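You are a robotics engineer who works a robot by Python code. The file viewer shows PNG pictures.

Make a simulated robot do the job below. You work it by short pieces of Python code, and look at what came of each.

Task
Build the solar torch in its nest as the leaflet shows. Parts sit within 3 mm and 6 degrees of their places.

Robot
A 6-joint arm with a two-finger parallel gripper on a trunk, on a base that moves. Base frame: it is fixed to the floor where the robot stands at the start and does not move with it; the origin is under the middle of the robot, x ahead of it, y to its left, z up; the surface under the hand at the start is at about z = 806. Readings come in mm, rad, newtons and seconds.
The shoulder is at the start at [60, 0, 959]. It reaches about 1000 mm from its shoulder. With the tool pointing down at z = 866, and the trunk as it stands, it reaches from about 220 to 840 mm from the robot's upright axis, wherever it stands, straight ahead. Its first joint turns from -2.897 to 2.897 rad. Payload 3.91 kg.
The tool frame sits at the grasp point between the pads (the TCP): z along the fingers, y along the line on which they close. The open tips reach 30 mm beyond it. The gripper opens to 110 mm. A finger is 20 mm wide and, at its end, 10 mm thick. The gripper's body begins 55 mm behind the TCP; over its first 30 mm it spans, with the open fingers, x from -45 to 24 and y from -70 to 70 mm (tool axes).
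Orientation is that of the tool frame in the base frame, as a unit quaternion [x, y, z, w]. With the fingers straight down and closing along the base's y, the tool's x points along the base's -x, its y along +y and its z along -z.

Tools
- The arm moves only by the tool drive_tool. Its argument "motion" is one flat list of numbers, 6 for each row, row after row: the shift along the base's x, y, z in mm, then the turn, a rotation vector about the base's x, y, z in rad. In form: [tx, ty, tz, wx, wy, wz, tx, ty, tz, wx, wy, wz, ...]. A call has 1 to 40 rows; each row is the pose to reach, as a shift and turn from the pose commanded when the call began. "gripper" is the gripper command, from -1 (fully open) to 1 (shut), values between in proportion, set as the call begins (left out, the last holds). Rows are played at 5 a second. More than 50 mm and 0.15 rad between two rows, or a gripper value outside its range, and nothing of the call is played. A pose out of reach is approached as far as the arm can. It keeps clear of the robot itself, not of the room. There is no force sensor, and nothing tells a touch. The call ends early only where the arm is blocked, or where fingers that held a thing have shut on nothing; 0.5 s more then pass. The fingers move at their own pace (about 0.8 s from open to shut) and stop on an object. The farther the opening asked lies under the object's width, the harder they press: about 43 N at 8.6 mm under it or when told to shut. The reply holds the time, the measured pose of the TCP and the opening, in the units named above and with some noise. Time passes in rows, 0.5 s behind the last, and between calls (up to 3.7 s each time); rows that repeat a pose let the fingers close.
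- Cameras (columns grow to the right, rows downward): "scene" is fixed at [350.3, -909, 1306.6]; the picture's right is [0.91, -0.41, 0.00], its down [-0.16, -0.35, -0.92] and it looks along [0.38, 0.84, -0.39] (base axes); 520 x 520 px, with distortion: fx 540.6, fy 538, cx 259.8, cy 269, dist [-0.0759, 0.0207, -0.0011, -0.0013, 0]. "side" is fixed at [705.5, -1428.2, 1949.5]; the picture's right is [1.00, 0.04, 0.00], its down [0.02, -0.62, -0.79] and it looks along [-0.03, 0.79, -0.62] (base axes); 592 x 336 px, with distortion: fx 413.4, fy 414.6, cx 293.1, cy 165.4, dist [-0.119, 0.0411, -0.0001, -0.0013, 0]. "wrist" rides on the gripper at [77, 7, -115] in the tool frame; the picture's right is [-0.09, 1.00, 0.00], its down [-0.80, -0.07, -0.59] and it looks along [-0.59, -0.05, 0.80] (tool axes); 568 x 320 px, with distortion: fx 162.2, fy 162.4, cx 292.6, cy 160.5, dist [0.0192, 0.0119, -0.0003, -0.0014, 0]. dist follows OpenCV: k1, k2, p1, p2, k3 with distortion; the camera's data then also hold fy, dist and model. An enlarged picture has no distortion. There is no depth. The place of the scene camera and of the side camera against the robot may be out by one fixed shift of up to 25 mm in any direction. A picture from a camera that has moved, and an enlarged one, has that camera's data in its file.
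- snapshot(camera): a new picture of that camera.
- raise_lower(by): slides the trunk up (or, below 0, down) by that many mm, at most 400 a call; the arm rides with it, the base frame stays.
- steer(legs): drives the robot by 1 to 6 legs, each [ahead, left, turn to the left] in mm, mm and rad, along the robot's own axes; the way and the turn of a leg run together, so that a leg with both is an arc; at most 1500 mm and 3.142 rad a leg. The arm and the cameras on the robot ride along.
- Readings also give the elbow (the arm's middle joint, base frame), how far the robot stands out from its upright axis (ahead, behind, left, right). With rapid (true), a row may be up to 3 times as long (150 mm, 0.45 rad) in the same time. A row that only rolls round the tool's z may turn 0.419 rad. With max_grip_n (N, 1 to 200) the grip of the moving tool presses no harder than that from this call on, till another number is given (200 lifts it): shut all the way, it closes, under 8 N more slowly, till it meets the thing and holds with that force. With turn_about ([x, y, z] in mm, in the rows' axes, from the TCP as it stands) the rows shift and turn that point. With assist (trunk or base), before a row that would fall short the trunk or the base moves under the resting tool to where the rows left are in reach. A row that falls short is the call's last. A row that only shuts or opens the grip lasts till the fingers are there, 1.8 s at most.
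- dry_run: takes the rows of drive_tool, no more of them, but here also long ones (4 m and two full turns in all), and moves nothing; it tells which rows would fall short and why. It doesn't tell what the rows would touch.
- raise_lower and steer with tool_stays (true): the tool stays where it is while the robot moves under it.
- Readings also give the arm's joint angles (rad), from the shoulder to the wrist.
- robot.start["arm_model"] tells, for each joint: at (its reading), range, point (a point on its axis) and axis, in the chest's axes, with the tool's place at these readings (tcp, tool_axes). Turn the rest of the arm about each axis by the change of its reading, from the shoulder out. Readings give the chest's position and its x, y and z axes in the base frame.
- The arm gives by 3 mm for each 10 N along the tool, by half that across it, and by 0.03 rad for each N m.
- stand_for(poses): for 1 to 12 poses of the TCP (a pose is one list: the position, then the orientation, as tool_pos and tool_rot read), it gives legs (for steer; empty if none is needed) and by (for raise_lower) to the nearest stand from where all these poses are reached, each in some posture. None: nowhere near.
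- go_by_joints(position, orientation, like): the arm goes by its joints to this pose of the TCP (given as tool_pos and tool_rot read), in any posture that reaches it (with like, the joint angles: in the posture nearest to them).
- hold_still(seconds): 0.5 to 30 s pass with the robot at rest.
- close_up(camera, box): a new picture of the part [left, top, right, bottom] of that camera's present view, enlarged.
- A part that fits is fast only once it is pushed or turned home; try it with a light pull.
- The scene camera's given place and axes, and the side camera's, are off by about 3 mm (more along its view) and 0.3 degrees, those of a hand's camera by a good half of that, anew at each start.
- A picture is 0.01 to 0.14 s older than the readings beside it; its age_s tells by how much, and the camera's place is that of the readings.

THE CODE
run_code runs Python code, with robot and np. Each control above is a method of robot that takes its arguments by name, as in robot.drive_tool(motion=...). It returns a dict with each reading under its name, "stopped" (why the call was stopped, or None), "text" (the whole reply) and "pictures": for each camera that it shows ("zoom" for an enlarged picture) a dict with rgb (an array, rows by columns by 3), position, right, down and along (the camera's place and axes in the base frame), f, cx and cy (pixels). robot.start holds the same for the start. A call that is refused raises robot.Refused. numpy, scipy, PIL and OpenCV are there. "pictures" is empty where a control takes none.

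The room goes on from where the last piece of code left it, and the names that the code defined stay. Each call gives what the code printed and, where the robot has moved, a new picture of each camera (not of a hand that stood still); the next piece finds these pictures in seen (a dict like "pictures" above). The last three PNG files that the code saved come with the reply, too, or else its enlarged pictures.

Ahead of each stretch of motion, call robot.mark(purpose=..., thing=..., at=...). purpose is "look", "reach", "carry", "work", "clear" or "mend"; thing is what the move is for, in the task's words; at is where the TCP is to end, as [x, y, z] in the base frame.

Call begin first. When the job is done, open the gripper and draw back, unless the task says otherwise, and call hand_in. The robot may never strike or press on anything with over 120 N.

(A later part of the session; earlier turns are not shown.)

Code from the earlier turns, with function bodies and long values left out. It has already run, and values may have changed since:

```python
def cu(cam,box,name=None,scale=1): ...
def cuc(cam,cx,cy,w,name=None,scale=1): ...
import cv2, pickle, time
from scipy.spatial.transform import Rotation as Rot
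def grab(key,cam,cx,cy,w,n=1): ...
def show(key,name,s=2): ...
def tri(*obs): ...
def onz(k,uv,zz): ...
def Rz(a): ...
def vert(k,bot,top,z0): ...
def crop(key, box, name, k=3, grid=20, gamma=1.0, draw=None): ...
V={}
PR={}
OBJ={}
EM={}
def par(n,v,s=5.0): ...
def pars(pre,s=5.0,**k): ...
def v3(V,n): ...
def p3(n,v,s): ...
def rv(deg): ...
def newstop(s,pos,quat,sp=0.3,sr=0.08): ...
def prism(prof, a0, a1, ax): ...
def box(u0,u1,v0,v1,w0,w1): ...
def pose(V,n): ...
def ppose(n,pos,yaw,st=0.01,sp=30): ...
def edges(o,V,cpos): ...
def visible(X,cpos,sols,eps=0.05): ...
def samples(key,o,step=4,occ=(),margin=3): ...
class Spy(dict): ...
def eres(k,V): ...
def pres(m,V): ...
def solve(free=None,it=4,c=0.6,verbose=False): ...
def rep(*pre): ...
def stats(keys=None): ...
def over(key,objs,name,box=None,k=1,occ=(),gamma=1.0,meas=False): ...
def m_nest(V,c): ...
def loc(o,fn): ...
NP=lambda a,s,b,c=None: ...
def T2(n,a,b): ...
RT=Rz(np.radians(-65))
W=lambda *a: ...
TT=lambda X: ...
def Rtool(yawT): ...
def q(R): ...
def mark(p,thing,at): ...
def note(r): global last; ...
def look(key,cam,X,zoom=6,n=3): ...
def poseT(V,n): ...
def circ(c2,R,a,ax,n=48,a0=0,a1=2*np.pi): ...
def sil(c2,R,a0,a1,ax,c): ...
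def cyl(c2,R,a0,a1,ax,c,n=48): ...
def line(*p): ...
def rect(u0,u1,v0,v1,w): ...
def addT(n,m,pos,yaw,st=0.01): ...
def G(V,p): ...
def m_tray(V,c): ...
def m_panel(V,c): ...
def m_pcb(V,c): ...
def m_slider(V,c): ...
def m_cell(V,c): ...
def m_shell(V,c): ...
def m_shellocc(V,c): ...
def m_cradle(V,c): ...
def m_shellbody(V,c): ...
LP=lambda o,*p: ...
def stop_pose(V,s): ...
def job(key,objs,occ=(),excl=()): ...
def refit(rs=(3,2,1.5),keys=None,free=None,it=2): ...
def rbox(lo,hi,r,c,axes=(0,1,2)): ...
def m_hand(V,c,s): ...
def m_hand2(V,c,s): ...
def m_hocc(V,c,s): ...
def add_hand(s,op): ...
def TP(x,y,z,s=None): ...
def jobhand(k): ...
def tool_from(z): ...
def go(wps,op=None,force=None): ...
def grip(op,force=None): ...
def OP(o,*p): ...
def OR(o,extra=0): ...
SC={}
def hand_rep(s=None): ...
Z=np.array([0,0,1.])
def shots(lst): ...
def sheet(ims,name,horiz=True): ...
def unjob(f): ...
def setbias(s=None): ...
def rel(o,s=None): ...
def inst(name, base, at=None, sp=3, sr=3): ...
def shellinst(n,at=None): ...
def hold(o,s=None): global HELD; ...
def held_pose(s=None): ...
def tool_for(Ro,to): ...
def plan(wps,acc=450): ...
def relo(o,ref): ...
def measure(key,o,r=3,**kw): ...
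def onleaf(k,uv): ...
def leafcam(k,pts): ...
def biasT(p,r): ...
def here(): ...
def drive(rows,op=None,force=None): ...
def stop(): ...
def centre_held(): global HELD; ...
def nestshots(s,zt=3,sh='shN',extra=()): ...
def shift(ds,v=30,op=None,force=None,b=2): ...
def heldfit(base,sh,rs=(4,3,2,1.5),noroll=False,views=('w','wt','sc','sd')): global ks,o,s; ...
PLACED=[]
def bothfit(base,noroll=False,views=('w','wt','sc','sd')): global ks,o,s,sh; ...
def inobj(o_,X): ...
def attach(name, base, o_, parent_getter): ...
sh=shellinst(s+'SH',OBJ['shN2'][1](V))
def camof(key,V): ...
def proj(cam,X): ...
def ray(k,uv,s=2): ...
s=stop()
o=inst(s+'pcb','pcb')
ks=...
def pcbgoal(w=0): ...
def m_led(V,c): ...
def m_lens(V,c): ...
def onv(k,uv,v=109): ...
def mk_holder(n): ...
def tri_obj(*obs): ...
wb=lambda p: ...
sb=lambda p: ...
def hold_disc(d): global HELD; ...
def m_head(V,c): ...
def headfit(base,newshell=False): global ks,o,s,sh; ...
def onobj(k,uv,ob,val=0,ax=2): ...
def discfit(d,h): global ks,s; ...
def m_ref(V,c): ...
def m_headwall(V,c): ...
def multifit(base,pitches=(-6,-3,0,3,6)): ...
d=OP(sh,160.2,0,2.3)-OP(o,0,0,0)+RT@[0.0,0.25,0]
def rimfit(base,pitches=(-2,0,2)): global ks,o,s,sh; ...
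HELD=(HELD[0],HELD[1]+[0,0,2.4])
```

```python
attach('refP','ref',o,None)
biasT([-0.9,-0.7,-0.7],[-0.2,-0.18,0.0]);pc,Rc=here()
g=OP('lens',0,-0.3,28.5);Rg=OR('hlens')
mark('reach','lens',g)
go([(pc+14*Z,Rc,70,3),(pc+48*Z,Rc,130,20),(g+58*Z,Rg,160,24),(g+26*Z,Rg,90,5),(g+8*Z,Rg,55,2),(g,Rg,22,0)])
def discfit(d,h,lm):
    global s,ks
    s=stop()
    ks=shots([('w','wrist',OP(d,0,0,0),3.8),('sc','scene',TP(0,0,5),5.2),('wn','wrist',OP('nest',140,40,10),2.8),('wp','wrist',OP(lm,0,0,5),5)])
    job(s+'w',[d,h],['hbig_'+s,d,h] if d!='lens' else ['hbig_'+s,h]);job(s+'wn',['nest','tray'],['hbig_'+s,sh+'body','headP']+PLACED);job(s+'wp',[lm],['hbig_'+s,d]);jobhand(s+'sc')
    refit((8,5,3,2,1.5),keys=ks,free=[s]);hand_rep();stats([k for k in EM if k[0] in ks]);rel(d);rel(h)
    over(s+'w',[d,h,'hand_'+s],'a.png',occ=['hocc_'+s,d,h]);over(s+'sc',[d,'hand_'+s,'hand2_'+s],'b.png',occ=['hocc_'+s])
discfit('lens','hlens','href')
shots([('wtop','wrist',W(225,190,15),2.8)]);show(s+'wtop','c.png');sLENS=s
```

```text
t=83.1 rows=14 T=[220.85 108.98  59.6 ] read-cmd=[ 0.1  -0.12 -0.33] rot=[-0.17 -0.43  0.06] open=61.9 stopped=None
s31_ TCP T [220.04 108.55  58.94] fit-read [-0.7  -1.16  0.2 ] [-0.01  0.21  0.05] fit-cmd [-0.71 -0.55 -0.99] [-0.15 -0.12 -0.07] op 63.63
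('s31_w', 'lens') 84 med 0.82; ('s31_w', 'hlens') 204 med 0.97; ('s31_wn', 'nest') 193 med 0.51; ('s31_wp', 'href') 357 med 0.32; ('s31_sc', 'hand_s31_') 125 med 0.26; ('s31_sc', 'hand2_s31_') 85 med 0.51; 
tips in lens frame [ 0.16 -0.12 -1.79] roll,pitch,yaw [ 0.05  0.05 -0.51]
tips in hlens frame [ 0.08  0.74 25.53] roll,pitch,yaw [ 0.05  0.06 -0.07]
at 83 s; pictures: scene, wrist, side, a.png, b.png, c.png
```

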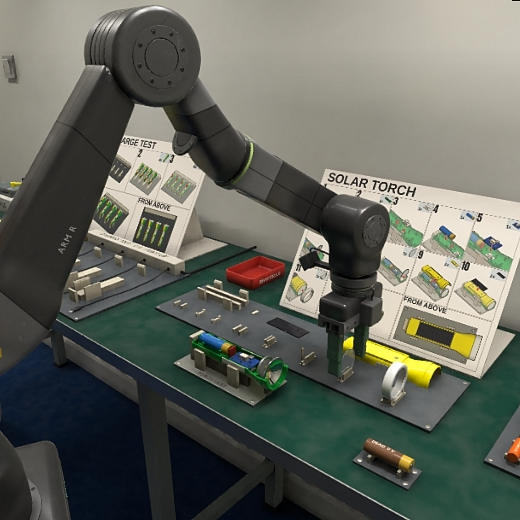

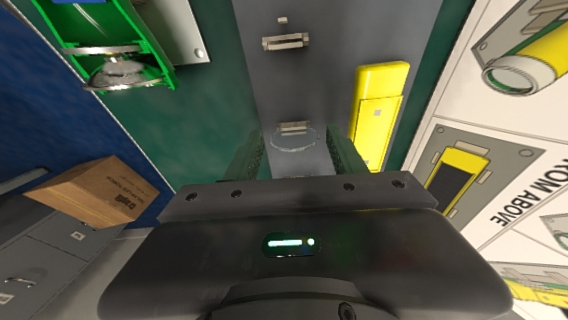

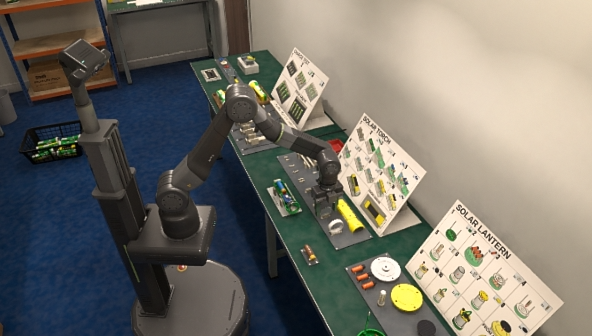

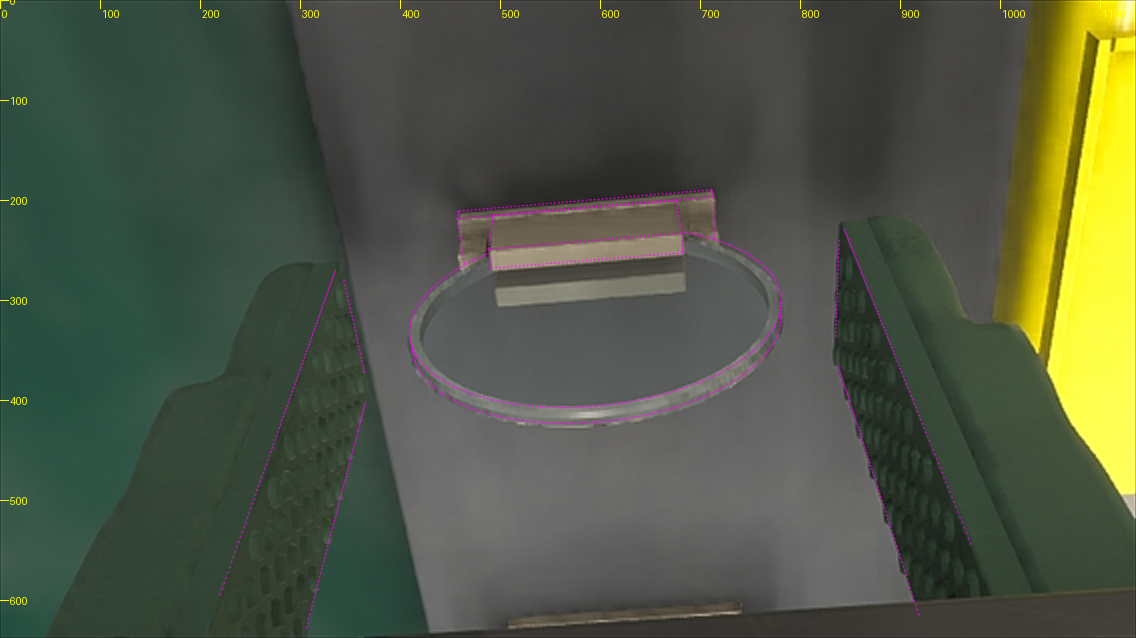

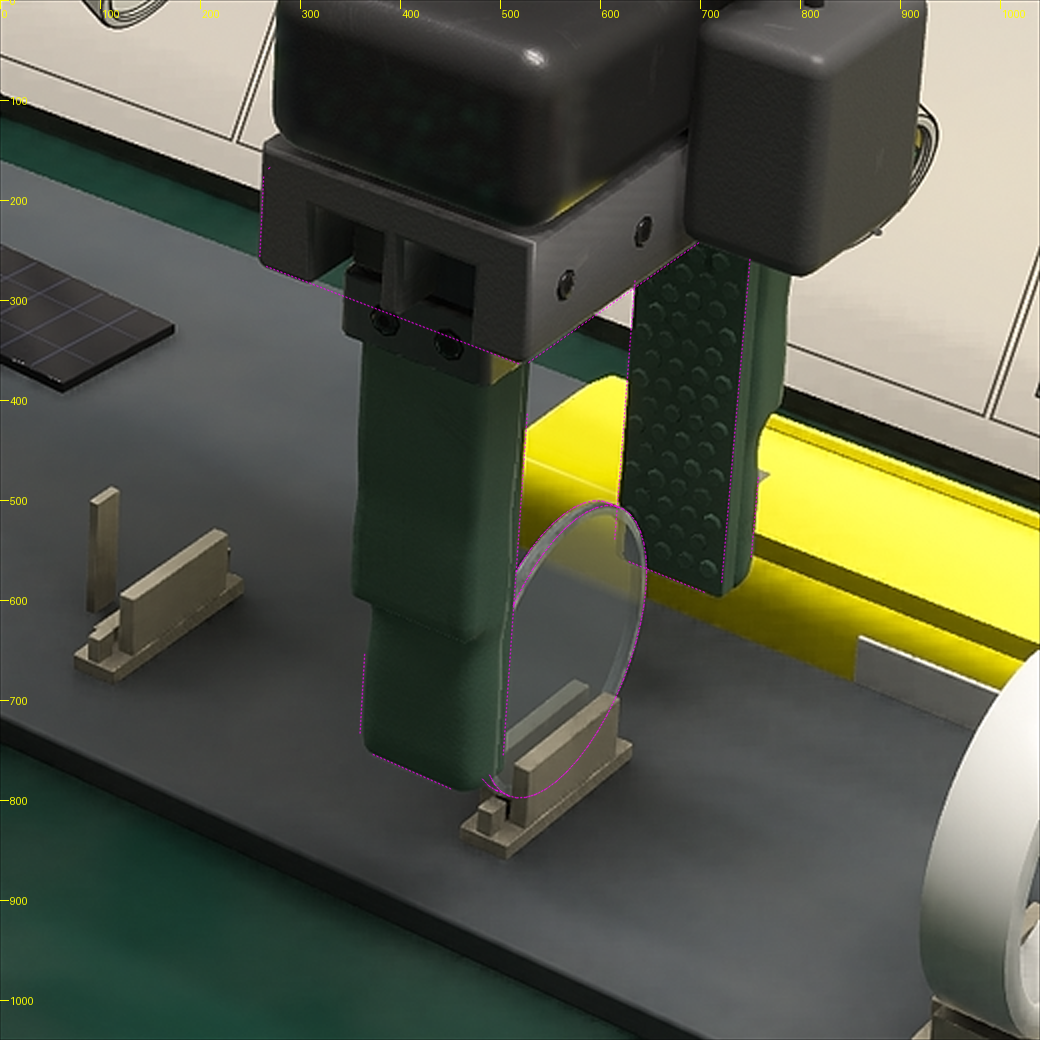

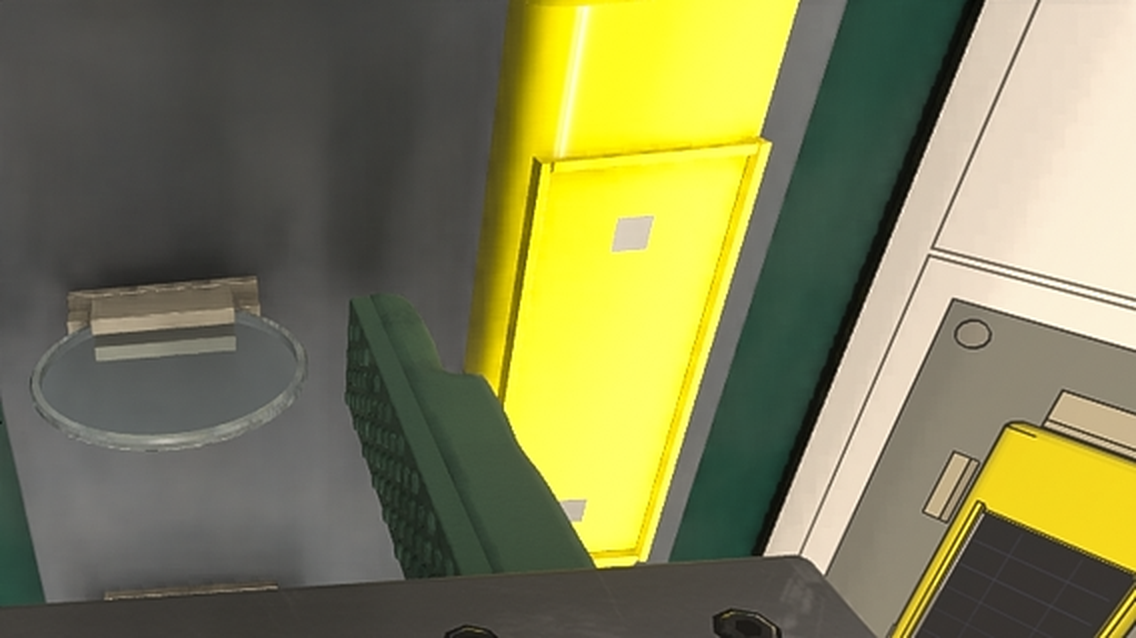

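```python
t0=time.time();V['LN.r']=24.2;V['lens.y']-=0.3
refit((3,2,1.5),keys=ks+['lens','hlens'],it=1);print(time.time()-t0)
stats([k for k in EM if k[0] in ks or k[1]=='lens']);rep('LN','lens.','hlens.','wrist','scene','F.');hand_rep();rel('lens')
over(s+'w',['lens','hlens'],'a.png',(380,160,820,450),2.5,occ=['hlens']);over('sc_lens',['lens','hlens'],'b.png',(30,210,330,670),2.4,occ=['hlens']);over('s23_wlens',['lens'],'c.png',occ=['hlens'])
```

```text
15.616575956344604
('sc_lens', 'lens') 114 med 0.39; ('sd_top', 'lens') 59 med 0.33; ('s23_wlens', 'lens') 219 med 0.53; ('s31_w', 'lens') 91 med 1.08; ('s31_w', 'hlens') 213 med 0.36; ('s31_wn', 'nest') 194 med 0.26; ('s31_wp', 'href') 378 med 0.25; ('s31_sc', 'hand_s31_') 124 med 0.49; ('s31_sc', 'hand2_s31_') 86 med 0.72; 
LN .r=24.15(0.02) .t=1.10(0.01)
lens. x=220.81(0.11) y=109.19(0.09) z=29.79(0.11) yaw=0.36(0.05) roll=-0.00(0.01) pitch=-0.53(0.06)
hlens. x=220.77(0.11) y=108.49(0.09) z=2.91(0.11) yaw=-0.05(0.06) roll=0.00(0.01) pitch=-0.00(0.01)
wrist .p.x=-2.24(0.04) .p.y=0.27(0.09) .p.z=0.40(0.15) .r.x=-0.07(0.02) .r.y=-0.03(0.01) .r.z=-0.06(0.01) .f=0.07(0.04) .cx=0.02(0.02) .cy=-0.01(0.05) .asp=0.05(0.02)
scene .p.x=-1.47(2.16) .p.y=0.65(2.17) .p.z=2.07(2.43) .r.x=-0.43(0.06) .r.y=0.07(0.04) .r.z=-0.01(0.01) .f=-0.17(0.07) .cx=0.11(0.06) .cy=0.51(0.10) .asp=0.04(0.04)
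F. x=9.86(0.01) th=10.76(0.10) xo=9.91(0.06) tipo=30.62(0.13) tip=30.82(0.12) bx=23.05(0.03) by=55.71(0.04) bz=-54.18(0.14) br=1.40(0.08) ro=2.45(0.19) pt=2.20(-1.00)
s31_ TCP T [220.71 109.25  58.84] fit-read [-0.03 -0.46  0.1 ] [-0.17  0.09  0.1 ] fit-cmd [-0.04  0.16 -1.09] [-0.31 -0.24 -0.02] op 64.00
tips in lens frame [-0.08  0.   -0.95] roll,pitch,yaw [-0.11  0.48 -0.53]
at 83 s; pictures: a.png, b.png, c.png
```

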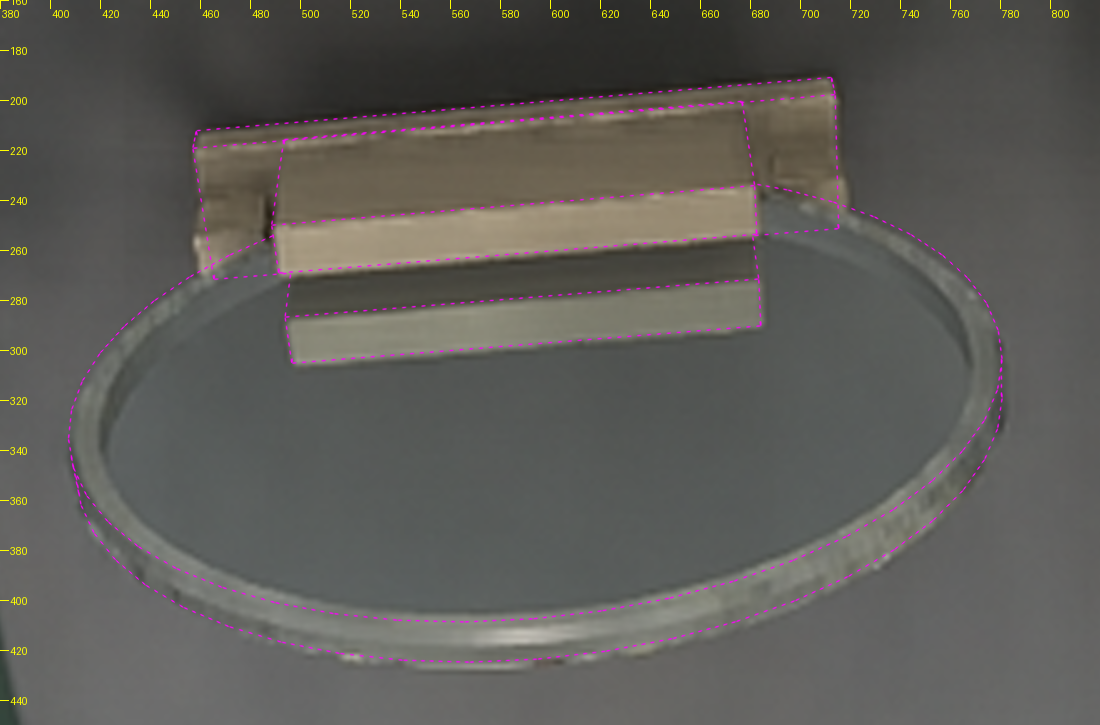

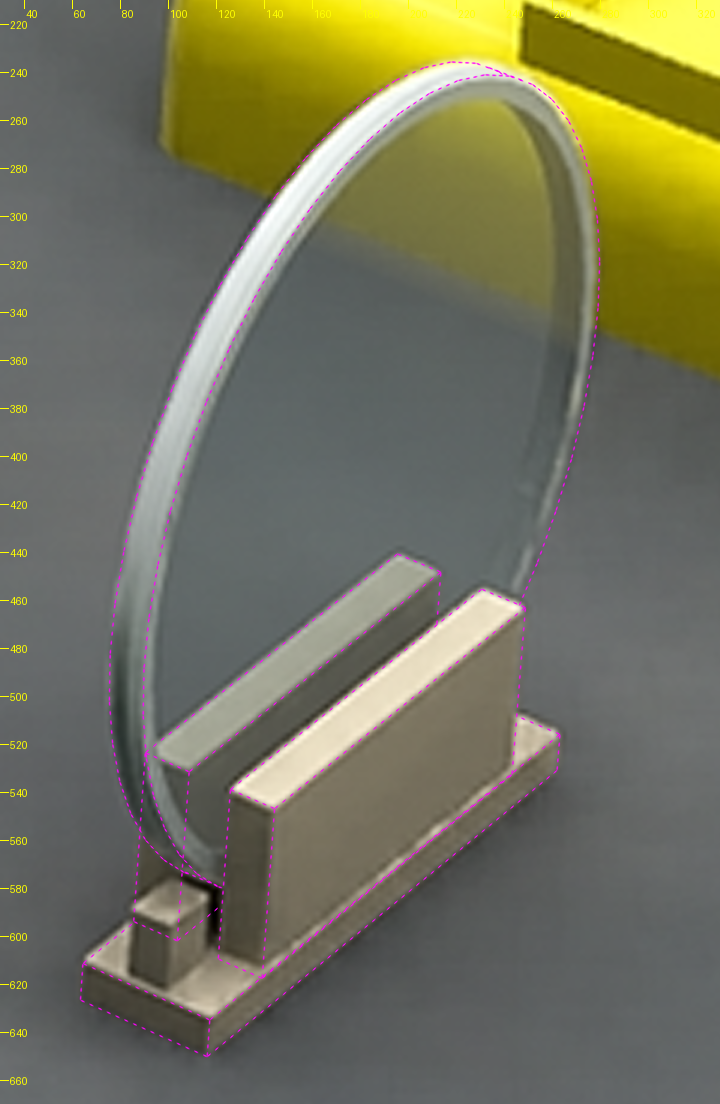

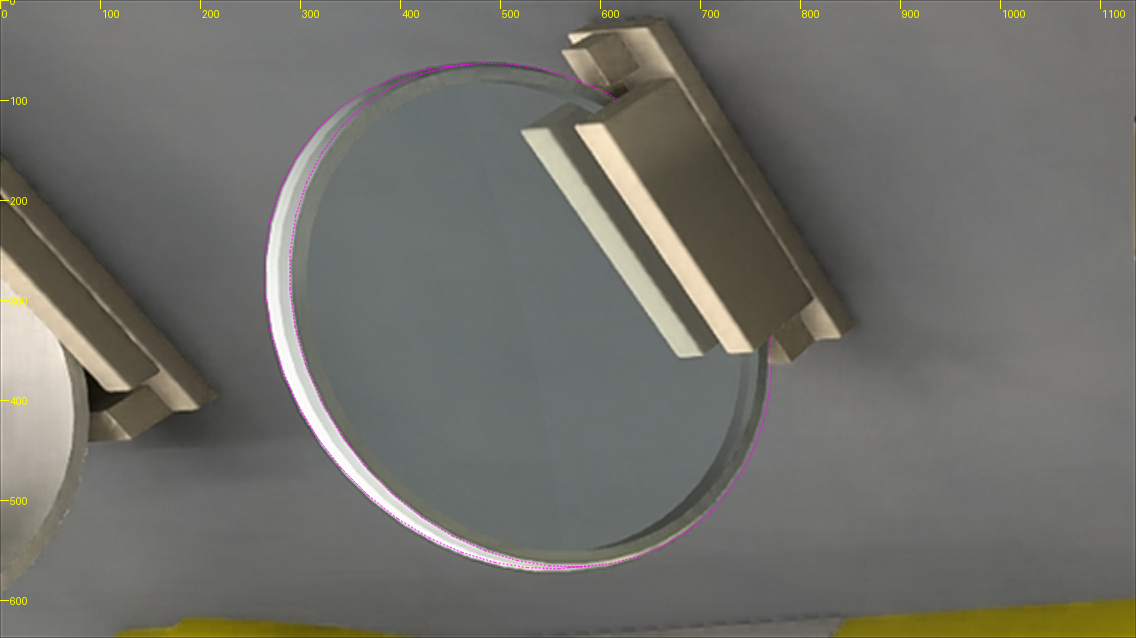

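```python
PR['F.tip']=(30,0.01)
def torus(R,rho,u,c,n=60,sides=(-1,1)):
    th=np.linspace(0,2*np.pi,n+1);p=np.stack([u+0*th,R*np.cos(th),R*np.sin(th)],1);t=np.stack([0*th,-np.sin(th),np.cos(th)],1);b=np.cross(t,c-p);b/=np.linalg.norm(b,axis=1)[:,None]
    return [line(*(p+k*rho*b)) for k in sides]
pars('LN',0.5,R=23.1,rho=1.15)
def m_lens(V,c): return [],torus(V['LN.R'],V['LN.rho'],0,c)
OBJ['lens']=(m_lens,OBJ['lens'][1]);V['lens.pitch']=0.5;V['lens.z']+=0.3;V['lens.x']+=0.25
refit((3,2,2,1.5),keys=['lens'],free=['lens.','LN'])
refit((2,1.5,1.5),keys=ks+['lens','hlens'],it=1)
stats([k for k in EM if k[0] in ks or k[1]=='lens']);rep('LN','lens.','hlens.','wrist','F.','SH');hand_rep();rel('lens')
for s_ in('s2_','s3_','s5_','s7_','s8_','s10_','s11_','s12_','s16_','s17_','s23_','s24_','s27_','s28_','s29_','s30_','s31_'):
    R,t=stop_pose(V,s_);print(s_,TT(t),(t-SC[s_][0])@RT,np.degrees(Rot.from_matrix(R@SC[s_][1].T).as_rotvec())@RT)
over(s+'w',['lens','hlens'],'a.png',(380,160,820,450),2.5,occ=['hlens']);over('sc_lens',['lens','hlens'],'b.png',(30,210,330,670),2.4,occ=['hlens'])
```

```text
('sc_lens', 'lens') 91 med 0.20; ('sd_top', 'lens') 90 med 0.34; ('s23_wlens', 'lens') 230 med 0.21; ('s31_w', 'lens') 114 med 0.22; ('s31_w', 'hlens') 213 med 0.22; ('s31_wn', 'nest') 195 med 0.11; ('s31_wp', 'href') 381 med 0.23; ('s31_sc', 'hand_s31_') 123 med 0.61; ('s31_sc', 'hand2_s31_') 72 med 0.36; 
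LN .r=24.15(0.02) .t=1.10(0.01) .R=23.37(0.01) .rho=1.14(0.00)
lens. x=220.86(0.11) y=109.18(0.09) z=30.59(0.07) yaw=-0.01(0.03) roll=0.00(0.01) pitch=-0.24(0.04)
hlens. x=220.83(0.11) y=108.50(0.09) z=3.47(0.08) yaw=-0.01(0.06) roll=0.00(0.01) pitch=-0.00(0.01)
wrist .p.x=-2.25(0.04) .p.y=0.70(0.05) .p.z=-0.26(0.10) .r.x=-0.08(0.02) .r.y=-0.03(0.01) .r.z=-0.06(0.01) .f=0.06(0.04) .cx=0.02(0.01) .cy=-0.02(0.05) .asp=0.03(0.02)
F. x=9.86(0.01) th=10.74(0.10) xo=9.95(0.06) tipo=29.90(0.06) tip=30.01(0.01) bx=23.07(0.03) by=55.73(0.04) bz=-54.97(0.07) br=1.40(0.08) ro=2.47(0.19) pt=2.20(-1.00)
SH .r0=73.16(0.04) .r1=76.29(0.04) .fl=-6.37(0.01) .rh=9.07(0.01) .rcu=1.19(0.01) .rc=2.49(0.02) .rv=7.35(0.01) .t0=3.92(0.02) .t1=7.00(0.02) .g0=72.18(0.04) .g1=120.42(0.06) .vo=20.56(0.01) .vi=18.47(0.01) .gv=20.82(0.01) .gb=-8.92(0.01) .gt=0.36(0.01) .L=168.69(0.08) .R=26.88(0.02) .p0=84.64(0.04) .p1=120.65(0.06) .pv=9.80(0.01) .pr=2.44(0.00) .ph=-3.97(0.01) .h0=97.66(0.05) .h1=117.62(0.06) .hv=4.73(0.01) .hw=-14.48(0.02)
s31_ TCP T [220.7  109.22  58.43] fit-read [-0.04 -0.48 -0.32] [-0.24 -0.02  0.07] fit-cmd [-0.05  0.13 -1.51] [-0.38 -0.34 -0.04] op 64.56
tips in lens frame [-0.08 -0.06 -2.16] roll,pitch,yaw [-0.18  0.07 -0.19]
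s2_ [-131.01  185.18   91.7 ] [-1.25 -0.23 -1.09] [-0.47 -0.15 -0.1 ]
s3_ [-131.76  184.58   53.02] [-1.57 -1.33 -1.07] [-0.02 -0.08  0.17]
s5_ [58.98 -0.94 92.71] [-0.6  -0.08 -0.62] [-0.42  0.11  0.24]
s7_ [-178.26  109.41   44.9 ] [-1.69  0.18 -0.81] [ 0.07 -0.27  0.32]
s8_ [103.43  -2.28  75.27] [-0.7  -0.56 -0.74] [-0.33 -0.28 -0.15]
s10_ [-96.01 109.63  70.13] [-1.38 -0.1  -1.03] [-0.15 -0.3  -0.19]
s11_ [-96.25 108.74  46.09] [-1.56 -0.78 -1.36] [-0.29 -0.24 -0.17]
s12_ [39.27 -2.45 92.98] [ 0.25 -0.78 -0.02] [-0.01 -0.12  0.06]
s16_ [-15.17 111.61  48.58] [-1.41 -0.82 -1.56] [-0.3  -0.1   0.02]
s17_ [100.95  -1.33  84.58] [ 0.02 -0.36 -1.02] [-0.16  0.07 -0.  ]
s23_ [ 60.35 108.8   65.53] [-1.33  0.05 -1.04] [ 0.08 -0.15  0.04]
s24_ [141.76  -1.37  98.45] [-0.21 -0.4  -1.26] [ 0.04  0.01 -0.2 ]
s27_ [146.04 108.03  59.73] [-0.03 -0.4  -0.57] [-0.29 -0.22 -0.1 ]
s28_ [159.17  -0.81  86.61] [-0.32  0.11 -0.98] [-0.22 -0.29  0.02]
s29_ [158.28  -0.86  74.17] [-0.57  0.2  -1.03] [-0.22 -0.21  0.21]
s30_ [158.31  -0.81  73.81] [-0.53  0.25 -1.38] [-0.24 -0.18  0.08]
s31_ [220.7  109.22  58.43] [-0.05  0.13 -1.51] [-0.38 -0.34 -0.04]
at 83 s; pictures: a.png, b.png
```

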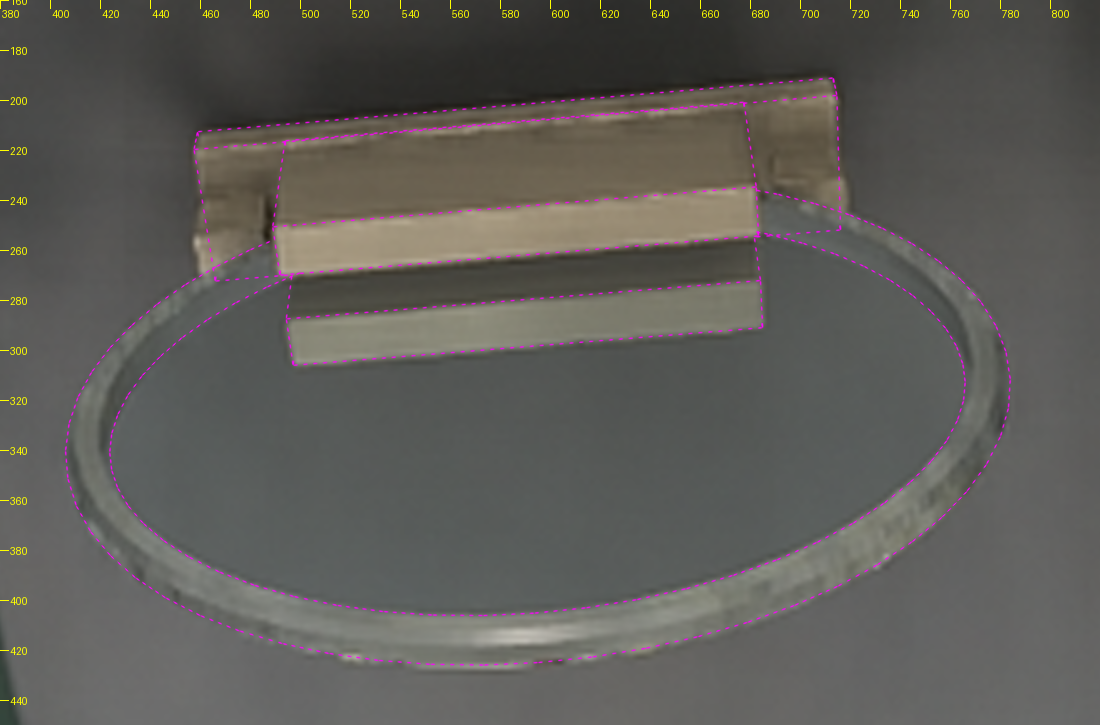

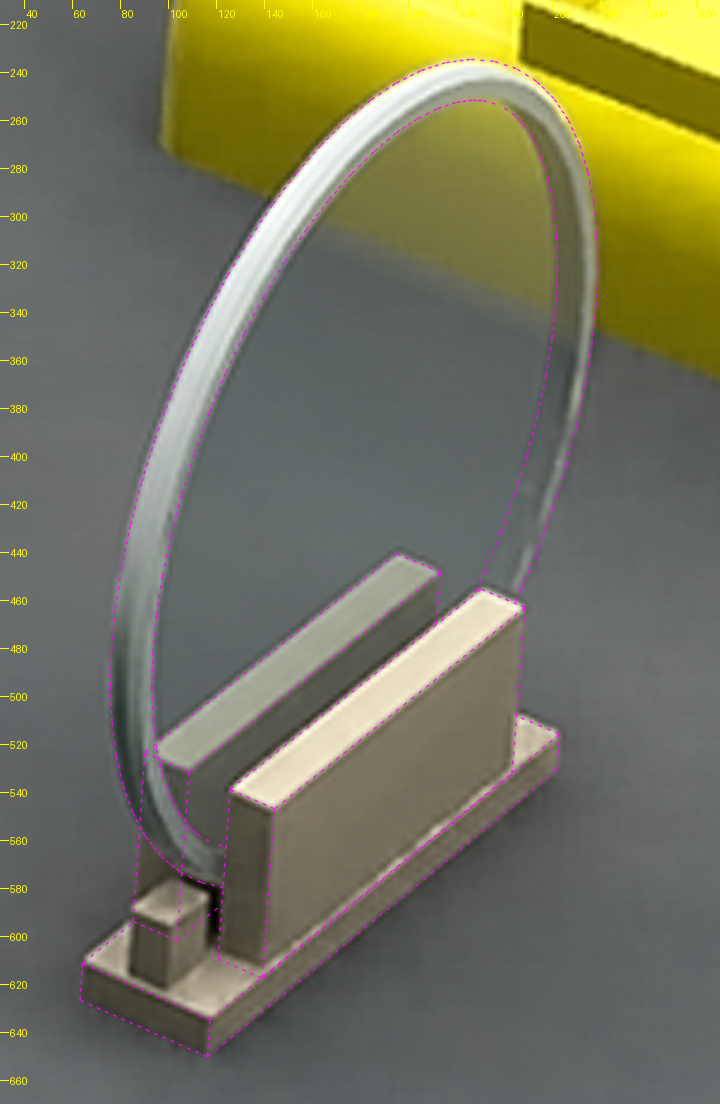

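```python
rb=[onobj('s24_w',(300+p_[0]/1.7,p_[1]/1.7),'s24_SH')[0] for p_ in[(331,243),(278,248),(220,255)]];UL=(rb[1]+rb[2])/2-0.05;print(rb,UL);relo('s30_ref','s30_SH')
hold('lens');centre_held()
grip(0,7.5)
assert 45<last['opening']<50
biasT([-0.3,0,-1.0],[-0.2,-0.2,0])
Rs,ts=OBJ[sh][1](V);p,R=tool_for(Rs,OP(sh,UL,0,0));pc,Rc=here();U=RT[:,0]
mark('carry','lens',p)
go([(pc+14*Z,Rc,30,2),(pc+66*Z,Rc,110,25),(p+42*Z+16*U,R,130,20),(p+22*Z+3.5*U,R,45,3),(p+14*Z+1.5*U,R,18,0)])
rimfit('lens',(-3,-1.5,0,1.5,3))
```

```text
[np.float64(158.64832951649115), np.float64(162.74857636087535), np.float64(167.26892229451244)] 164.95874932769388
s30_ref in s30_SH [160.94  -0.04  -0.93] roll,pitch,yaw [-0.03  1.77 -0.08]
t=84.4 rows=1 T=[220.81 110.32  59.8 ] read-cmd=[ 0.06  1.23 -0.13] rot=[-0.04 -0.22  0.06] open=47.9 stopped=None
t=87.9 rows=16 T=[164.33  -1.82  84.4 ] read-cmd=[-0.35 -0.76 -1.89] rot=[-0.41 -0.32 -0.06] open=47.8 stopped=None
-3 186 s32_lens in s32_SH [167.19  -0.06  12.73] roll,pitch,yaw [ 0.   -1.01  0.18]
-1.5 198 s32_lens in s32_SH [167.19  -0.08  12.55] roll,pitch,yaw [ 0.   -0.71  0.09]
0 204 s32_lens in s32_SH [167.19  -0.13  12.38] roll,pitch,yaw [-0.   -0.42 -0.01]
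1.5 115 s32_lens in s32_SH [167.36  -0.33  12.93] roll,pitch,yaw [-0.    0.23  0.12]
3 107 s32_lens in s32_SH [167.5   -0.38  12.97] roll,pitch,yaw [-0.    1.83  0.15]
('s32_w', 's32_lens') 104 med 0.27; ('s32_sc', 's32_lens') 73 med 0.21; ('s32_sb', 's32_lens') 70 med 0.26; ('s32_sd', 's32_lens') 90 med 0.52; 
s32_ TCP T [164.96  -1.09  84.46] fit-read [-0.24  0.04 -0.5 ] [-0.02 -0.06 -0.08] fit-cmd [ 0.28 -0.03 -1.83] [-0.45 -0.27 -0.07] op 49.40
tips in s32_lens frame [-0.19 -0.03 -1.28] roll,pitch,yaw [-0.43  0.21 -0.22]
s32_lens in s32_SH [167.18  -0.11  12.23] roll,pitch,yaw [ 0.   -0.19 -0.01]
tips in s32_SH frame [167.    -0.13  10.96] roll,pitch,yaw [-0.43  0.02 -0.23]
s32_SH in nest [-0.1   0.47 40.04] roll,pitch,yaw [-0.12 -0.02 -0.02]
at 88 s; pictures: scene, wrist, side, a.png, b.png, c.png
```

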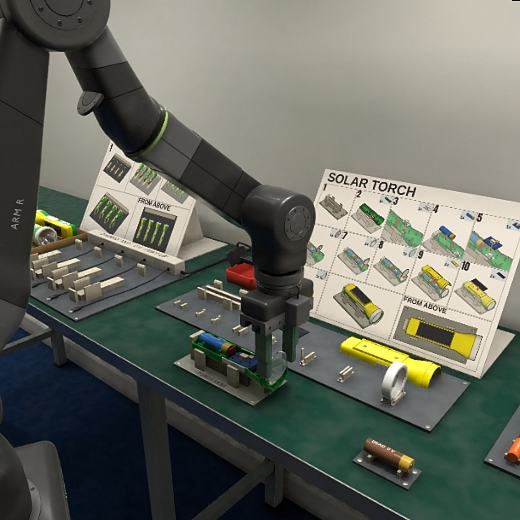

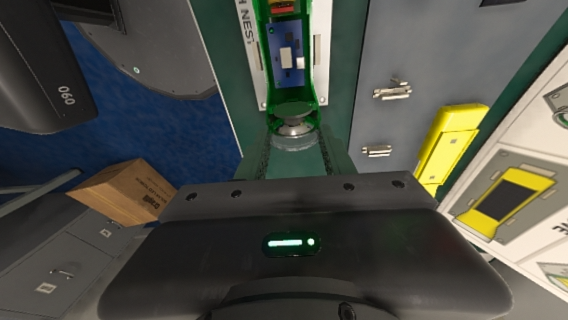

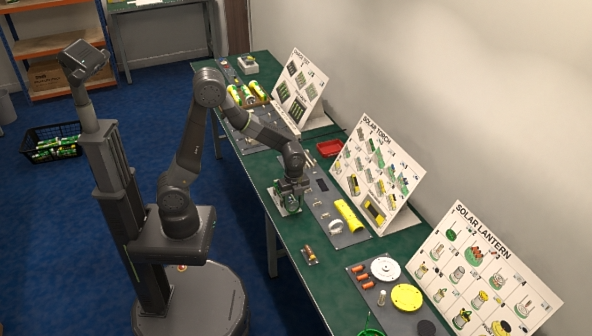

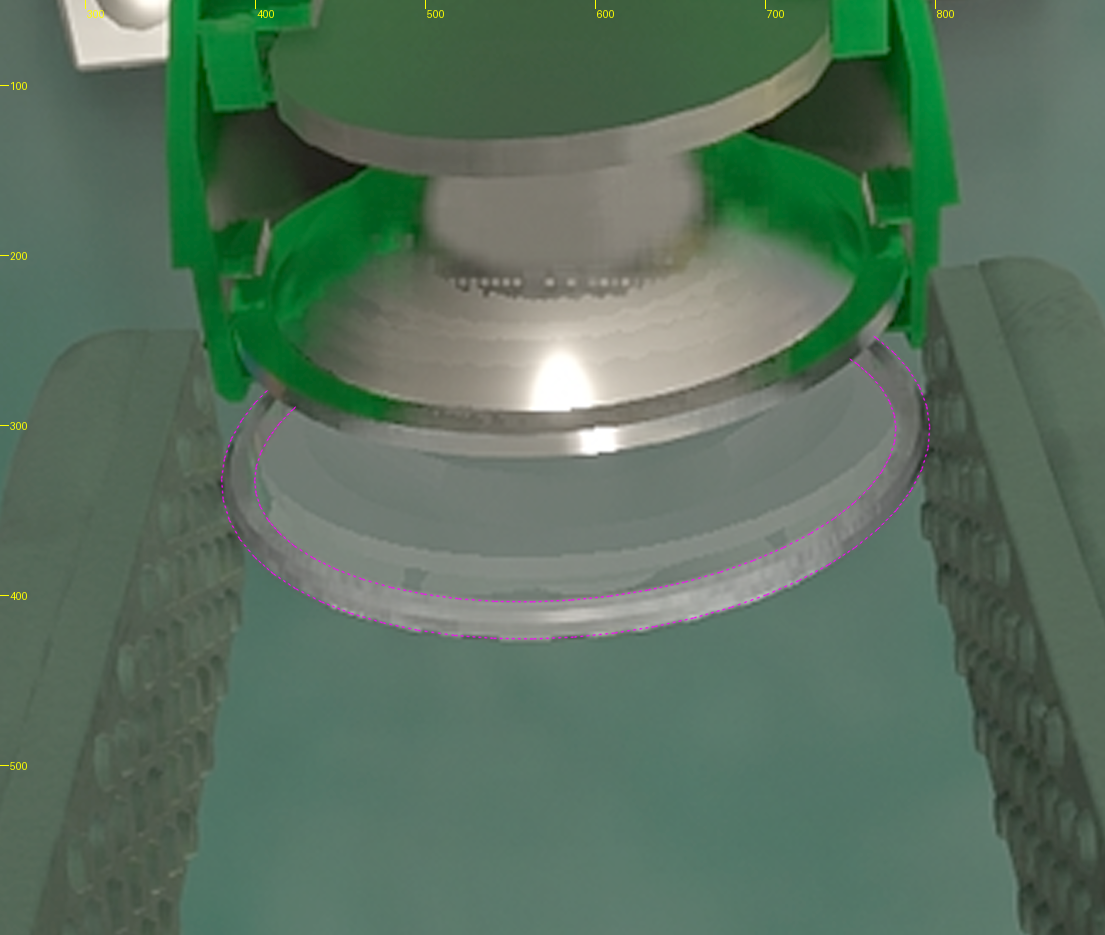

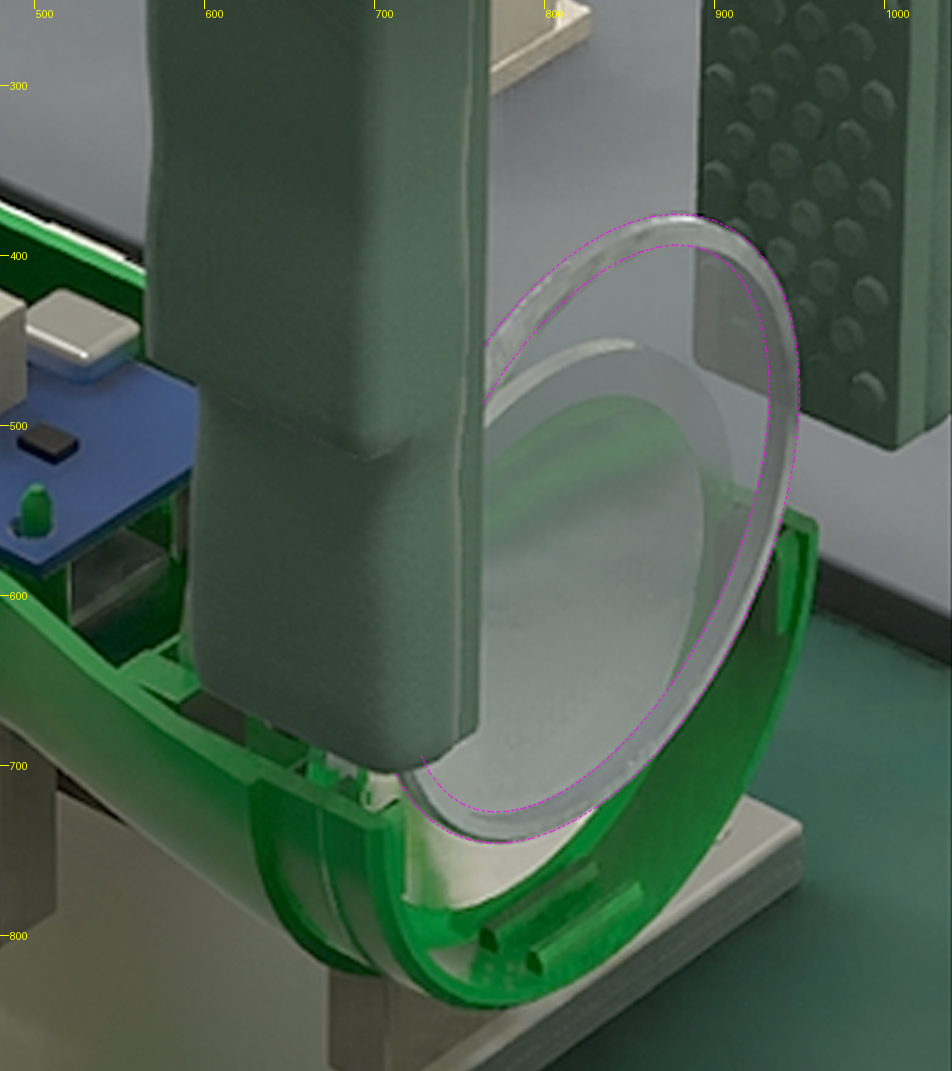

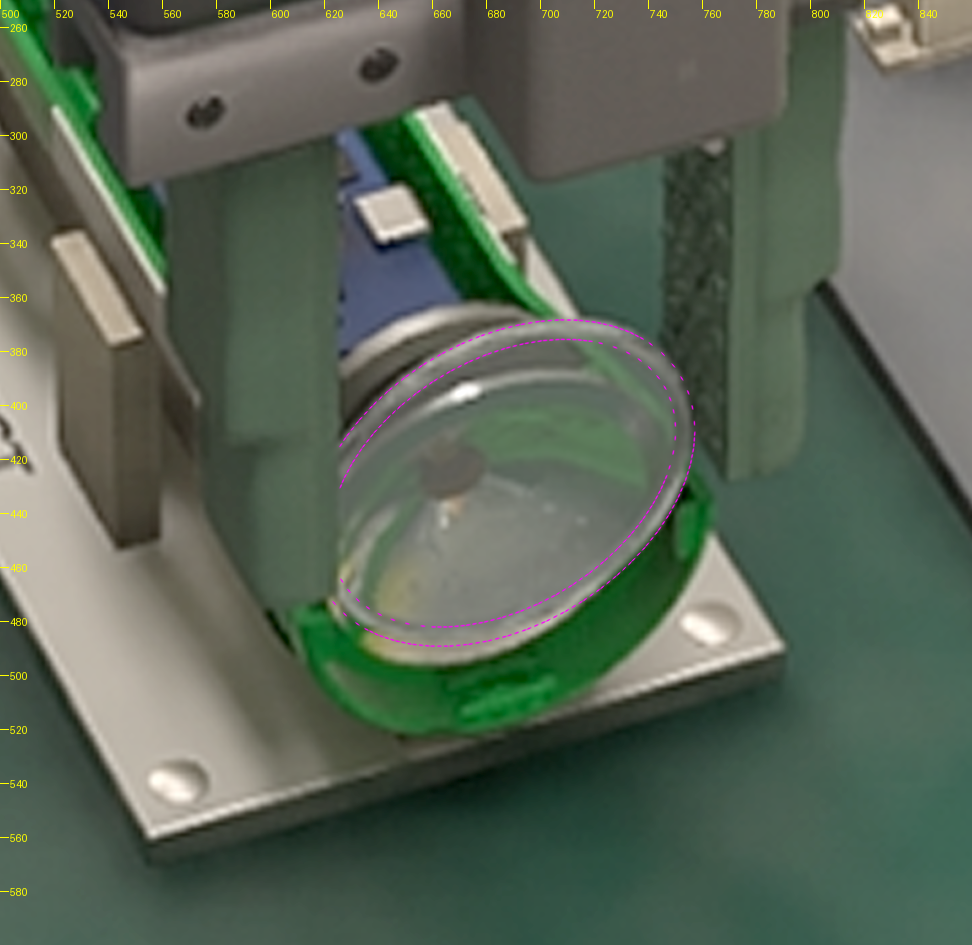

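```python
d=OP(sh,UL+0.2,0,8.3)-OP(o,0,0,0)
mark('carry','lens',TP(0,0,0)+d-6.3*Z)
shift([d*[1,1,0],d],[6,7],b=0.8)
rimfit('lens',(-1,0,1))
```

```text
t=89.2 rows=6 T=[163.31  -0.68  81.2 ] read-cmd=[ 0.66  0.28 -1.15] rot=[-0.41 -0.32 -0.06] open=47.8 stopped=None
-1 220 s33_lens in s33_SH [164.58   0.01   9.42] roll,pitch,yaw [-0.   -0.01  0.11]
0 219 s33_lens in s33_SH [164.58   0.01   9.42] roll,pitch,yaw [ 0.   -0.02  0.12]
1 219 s33_lens in s33_SH [164.58   0.01   9.42] roll,pitch,yaw [ 0.   -0.01  0.12]
('s33_w', 's33_lens') 98 med 0.29; ('s33_sc', 's33_lens') 75 med 0.23; ('s33_sb', 's33_lens') 70 med 0.27; ('s33_sd', 's33_lens') 85 med 0.40; 
s33_ TCP T [162.34  -1.03  81.81] fit-read [-0.29 -0.12  1.14] [-0.04  0.01 -0.06] fit-cmd [-0.32 -0.08 -0.54] [-0.45 -0.22 -0.01] op 49.48
tips in s33_lens frame [-0.26 -0.12 -1.1 ] roll,pitch,yaw [-0.43  0.04 -0.32]
s33_lens in s33_SH [164.6   -0.02   9.44] roll,pitch,yaw [0.   0.01 0.11]
tips in s33_SH frame [164.33  -0.14   8.35] roll,pitch,yaw [-0.43  0.04 -0.21]
s33_SH in nest [-0.09  0.42 40.08] roll,pitch,yaw [-0.11  0.01  0.02]
at 89 s; pictures: scene, wrist, side, a.png, b.png, c.png
```

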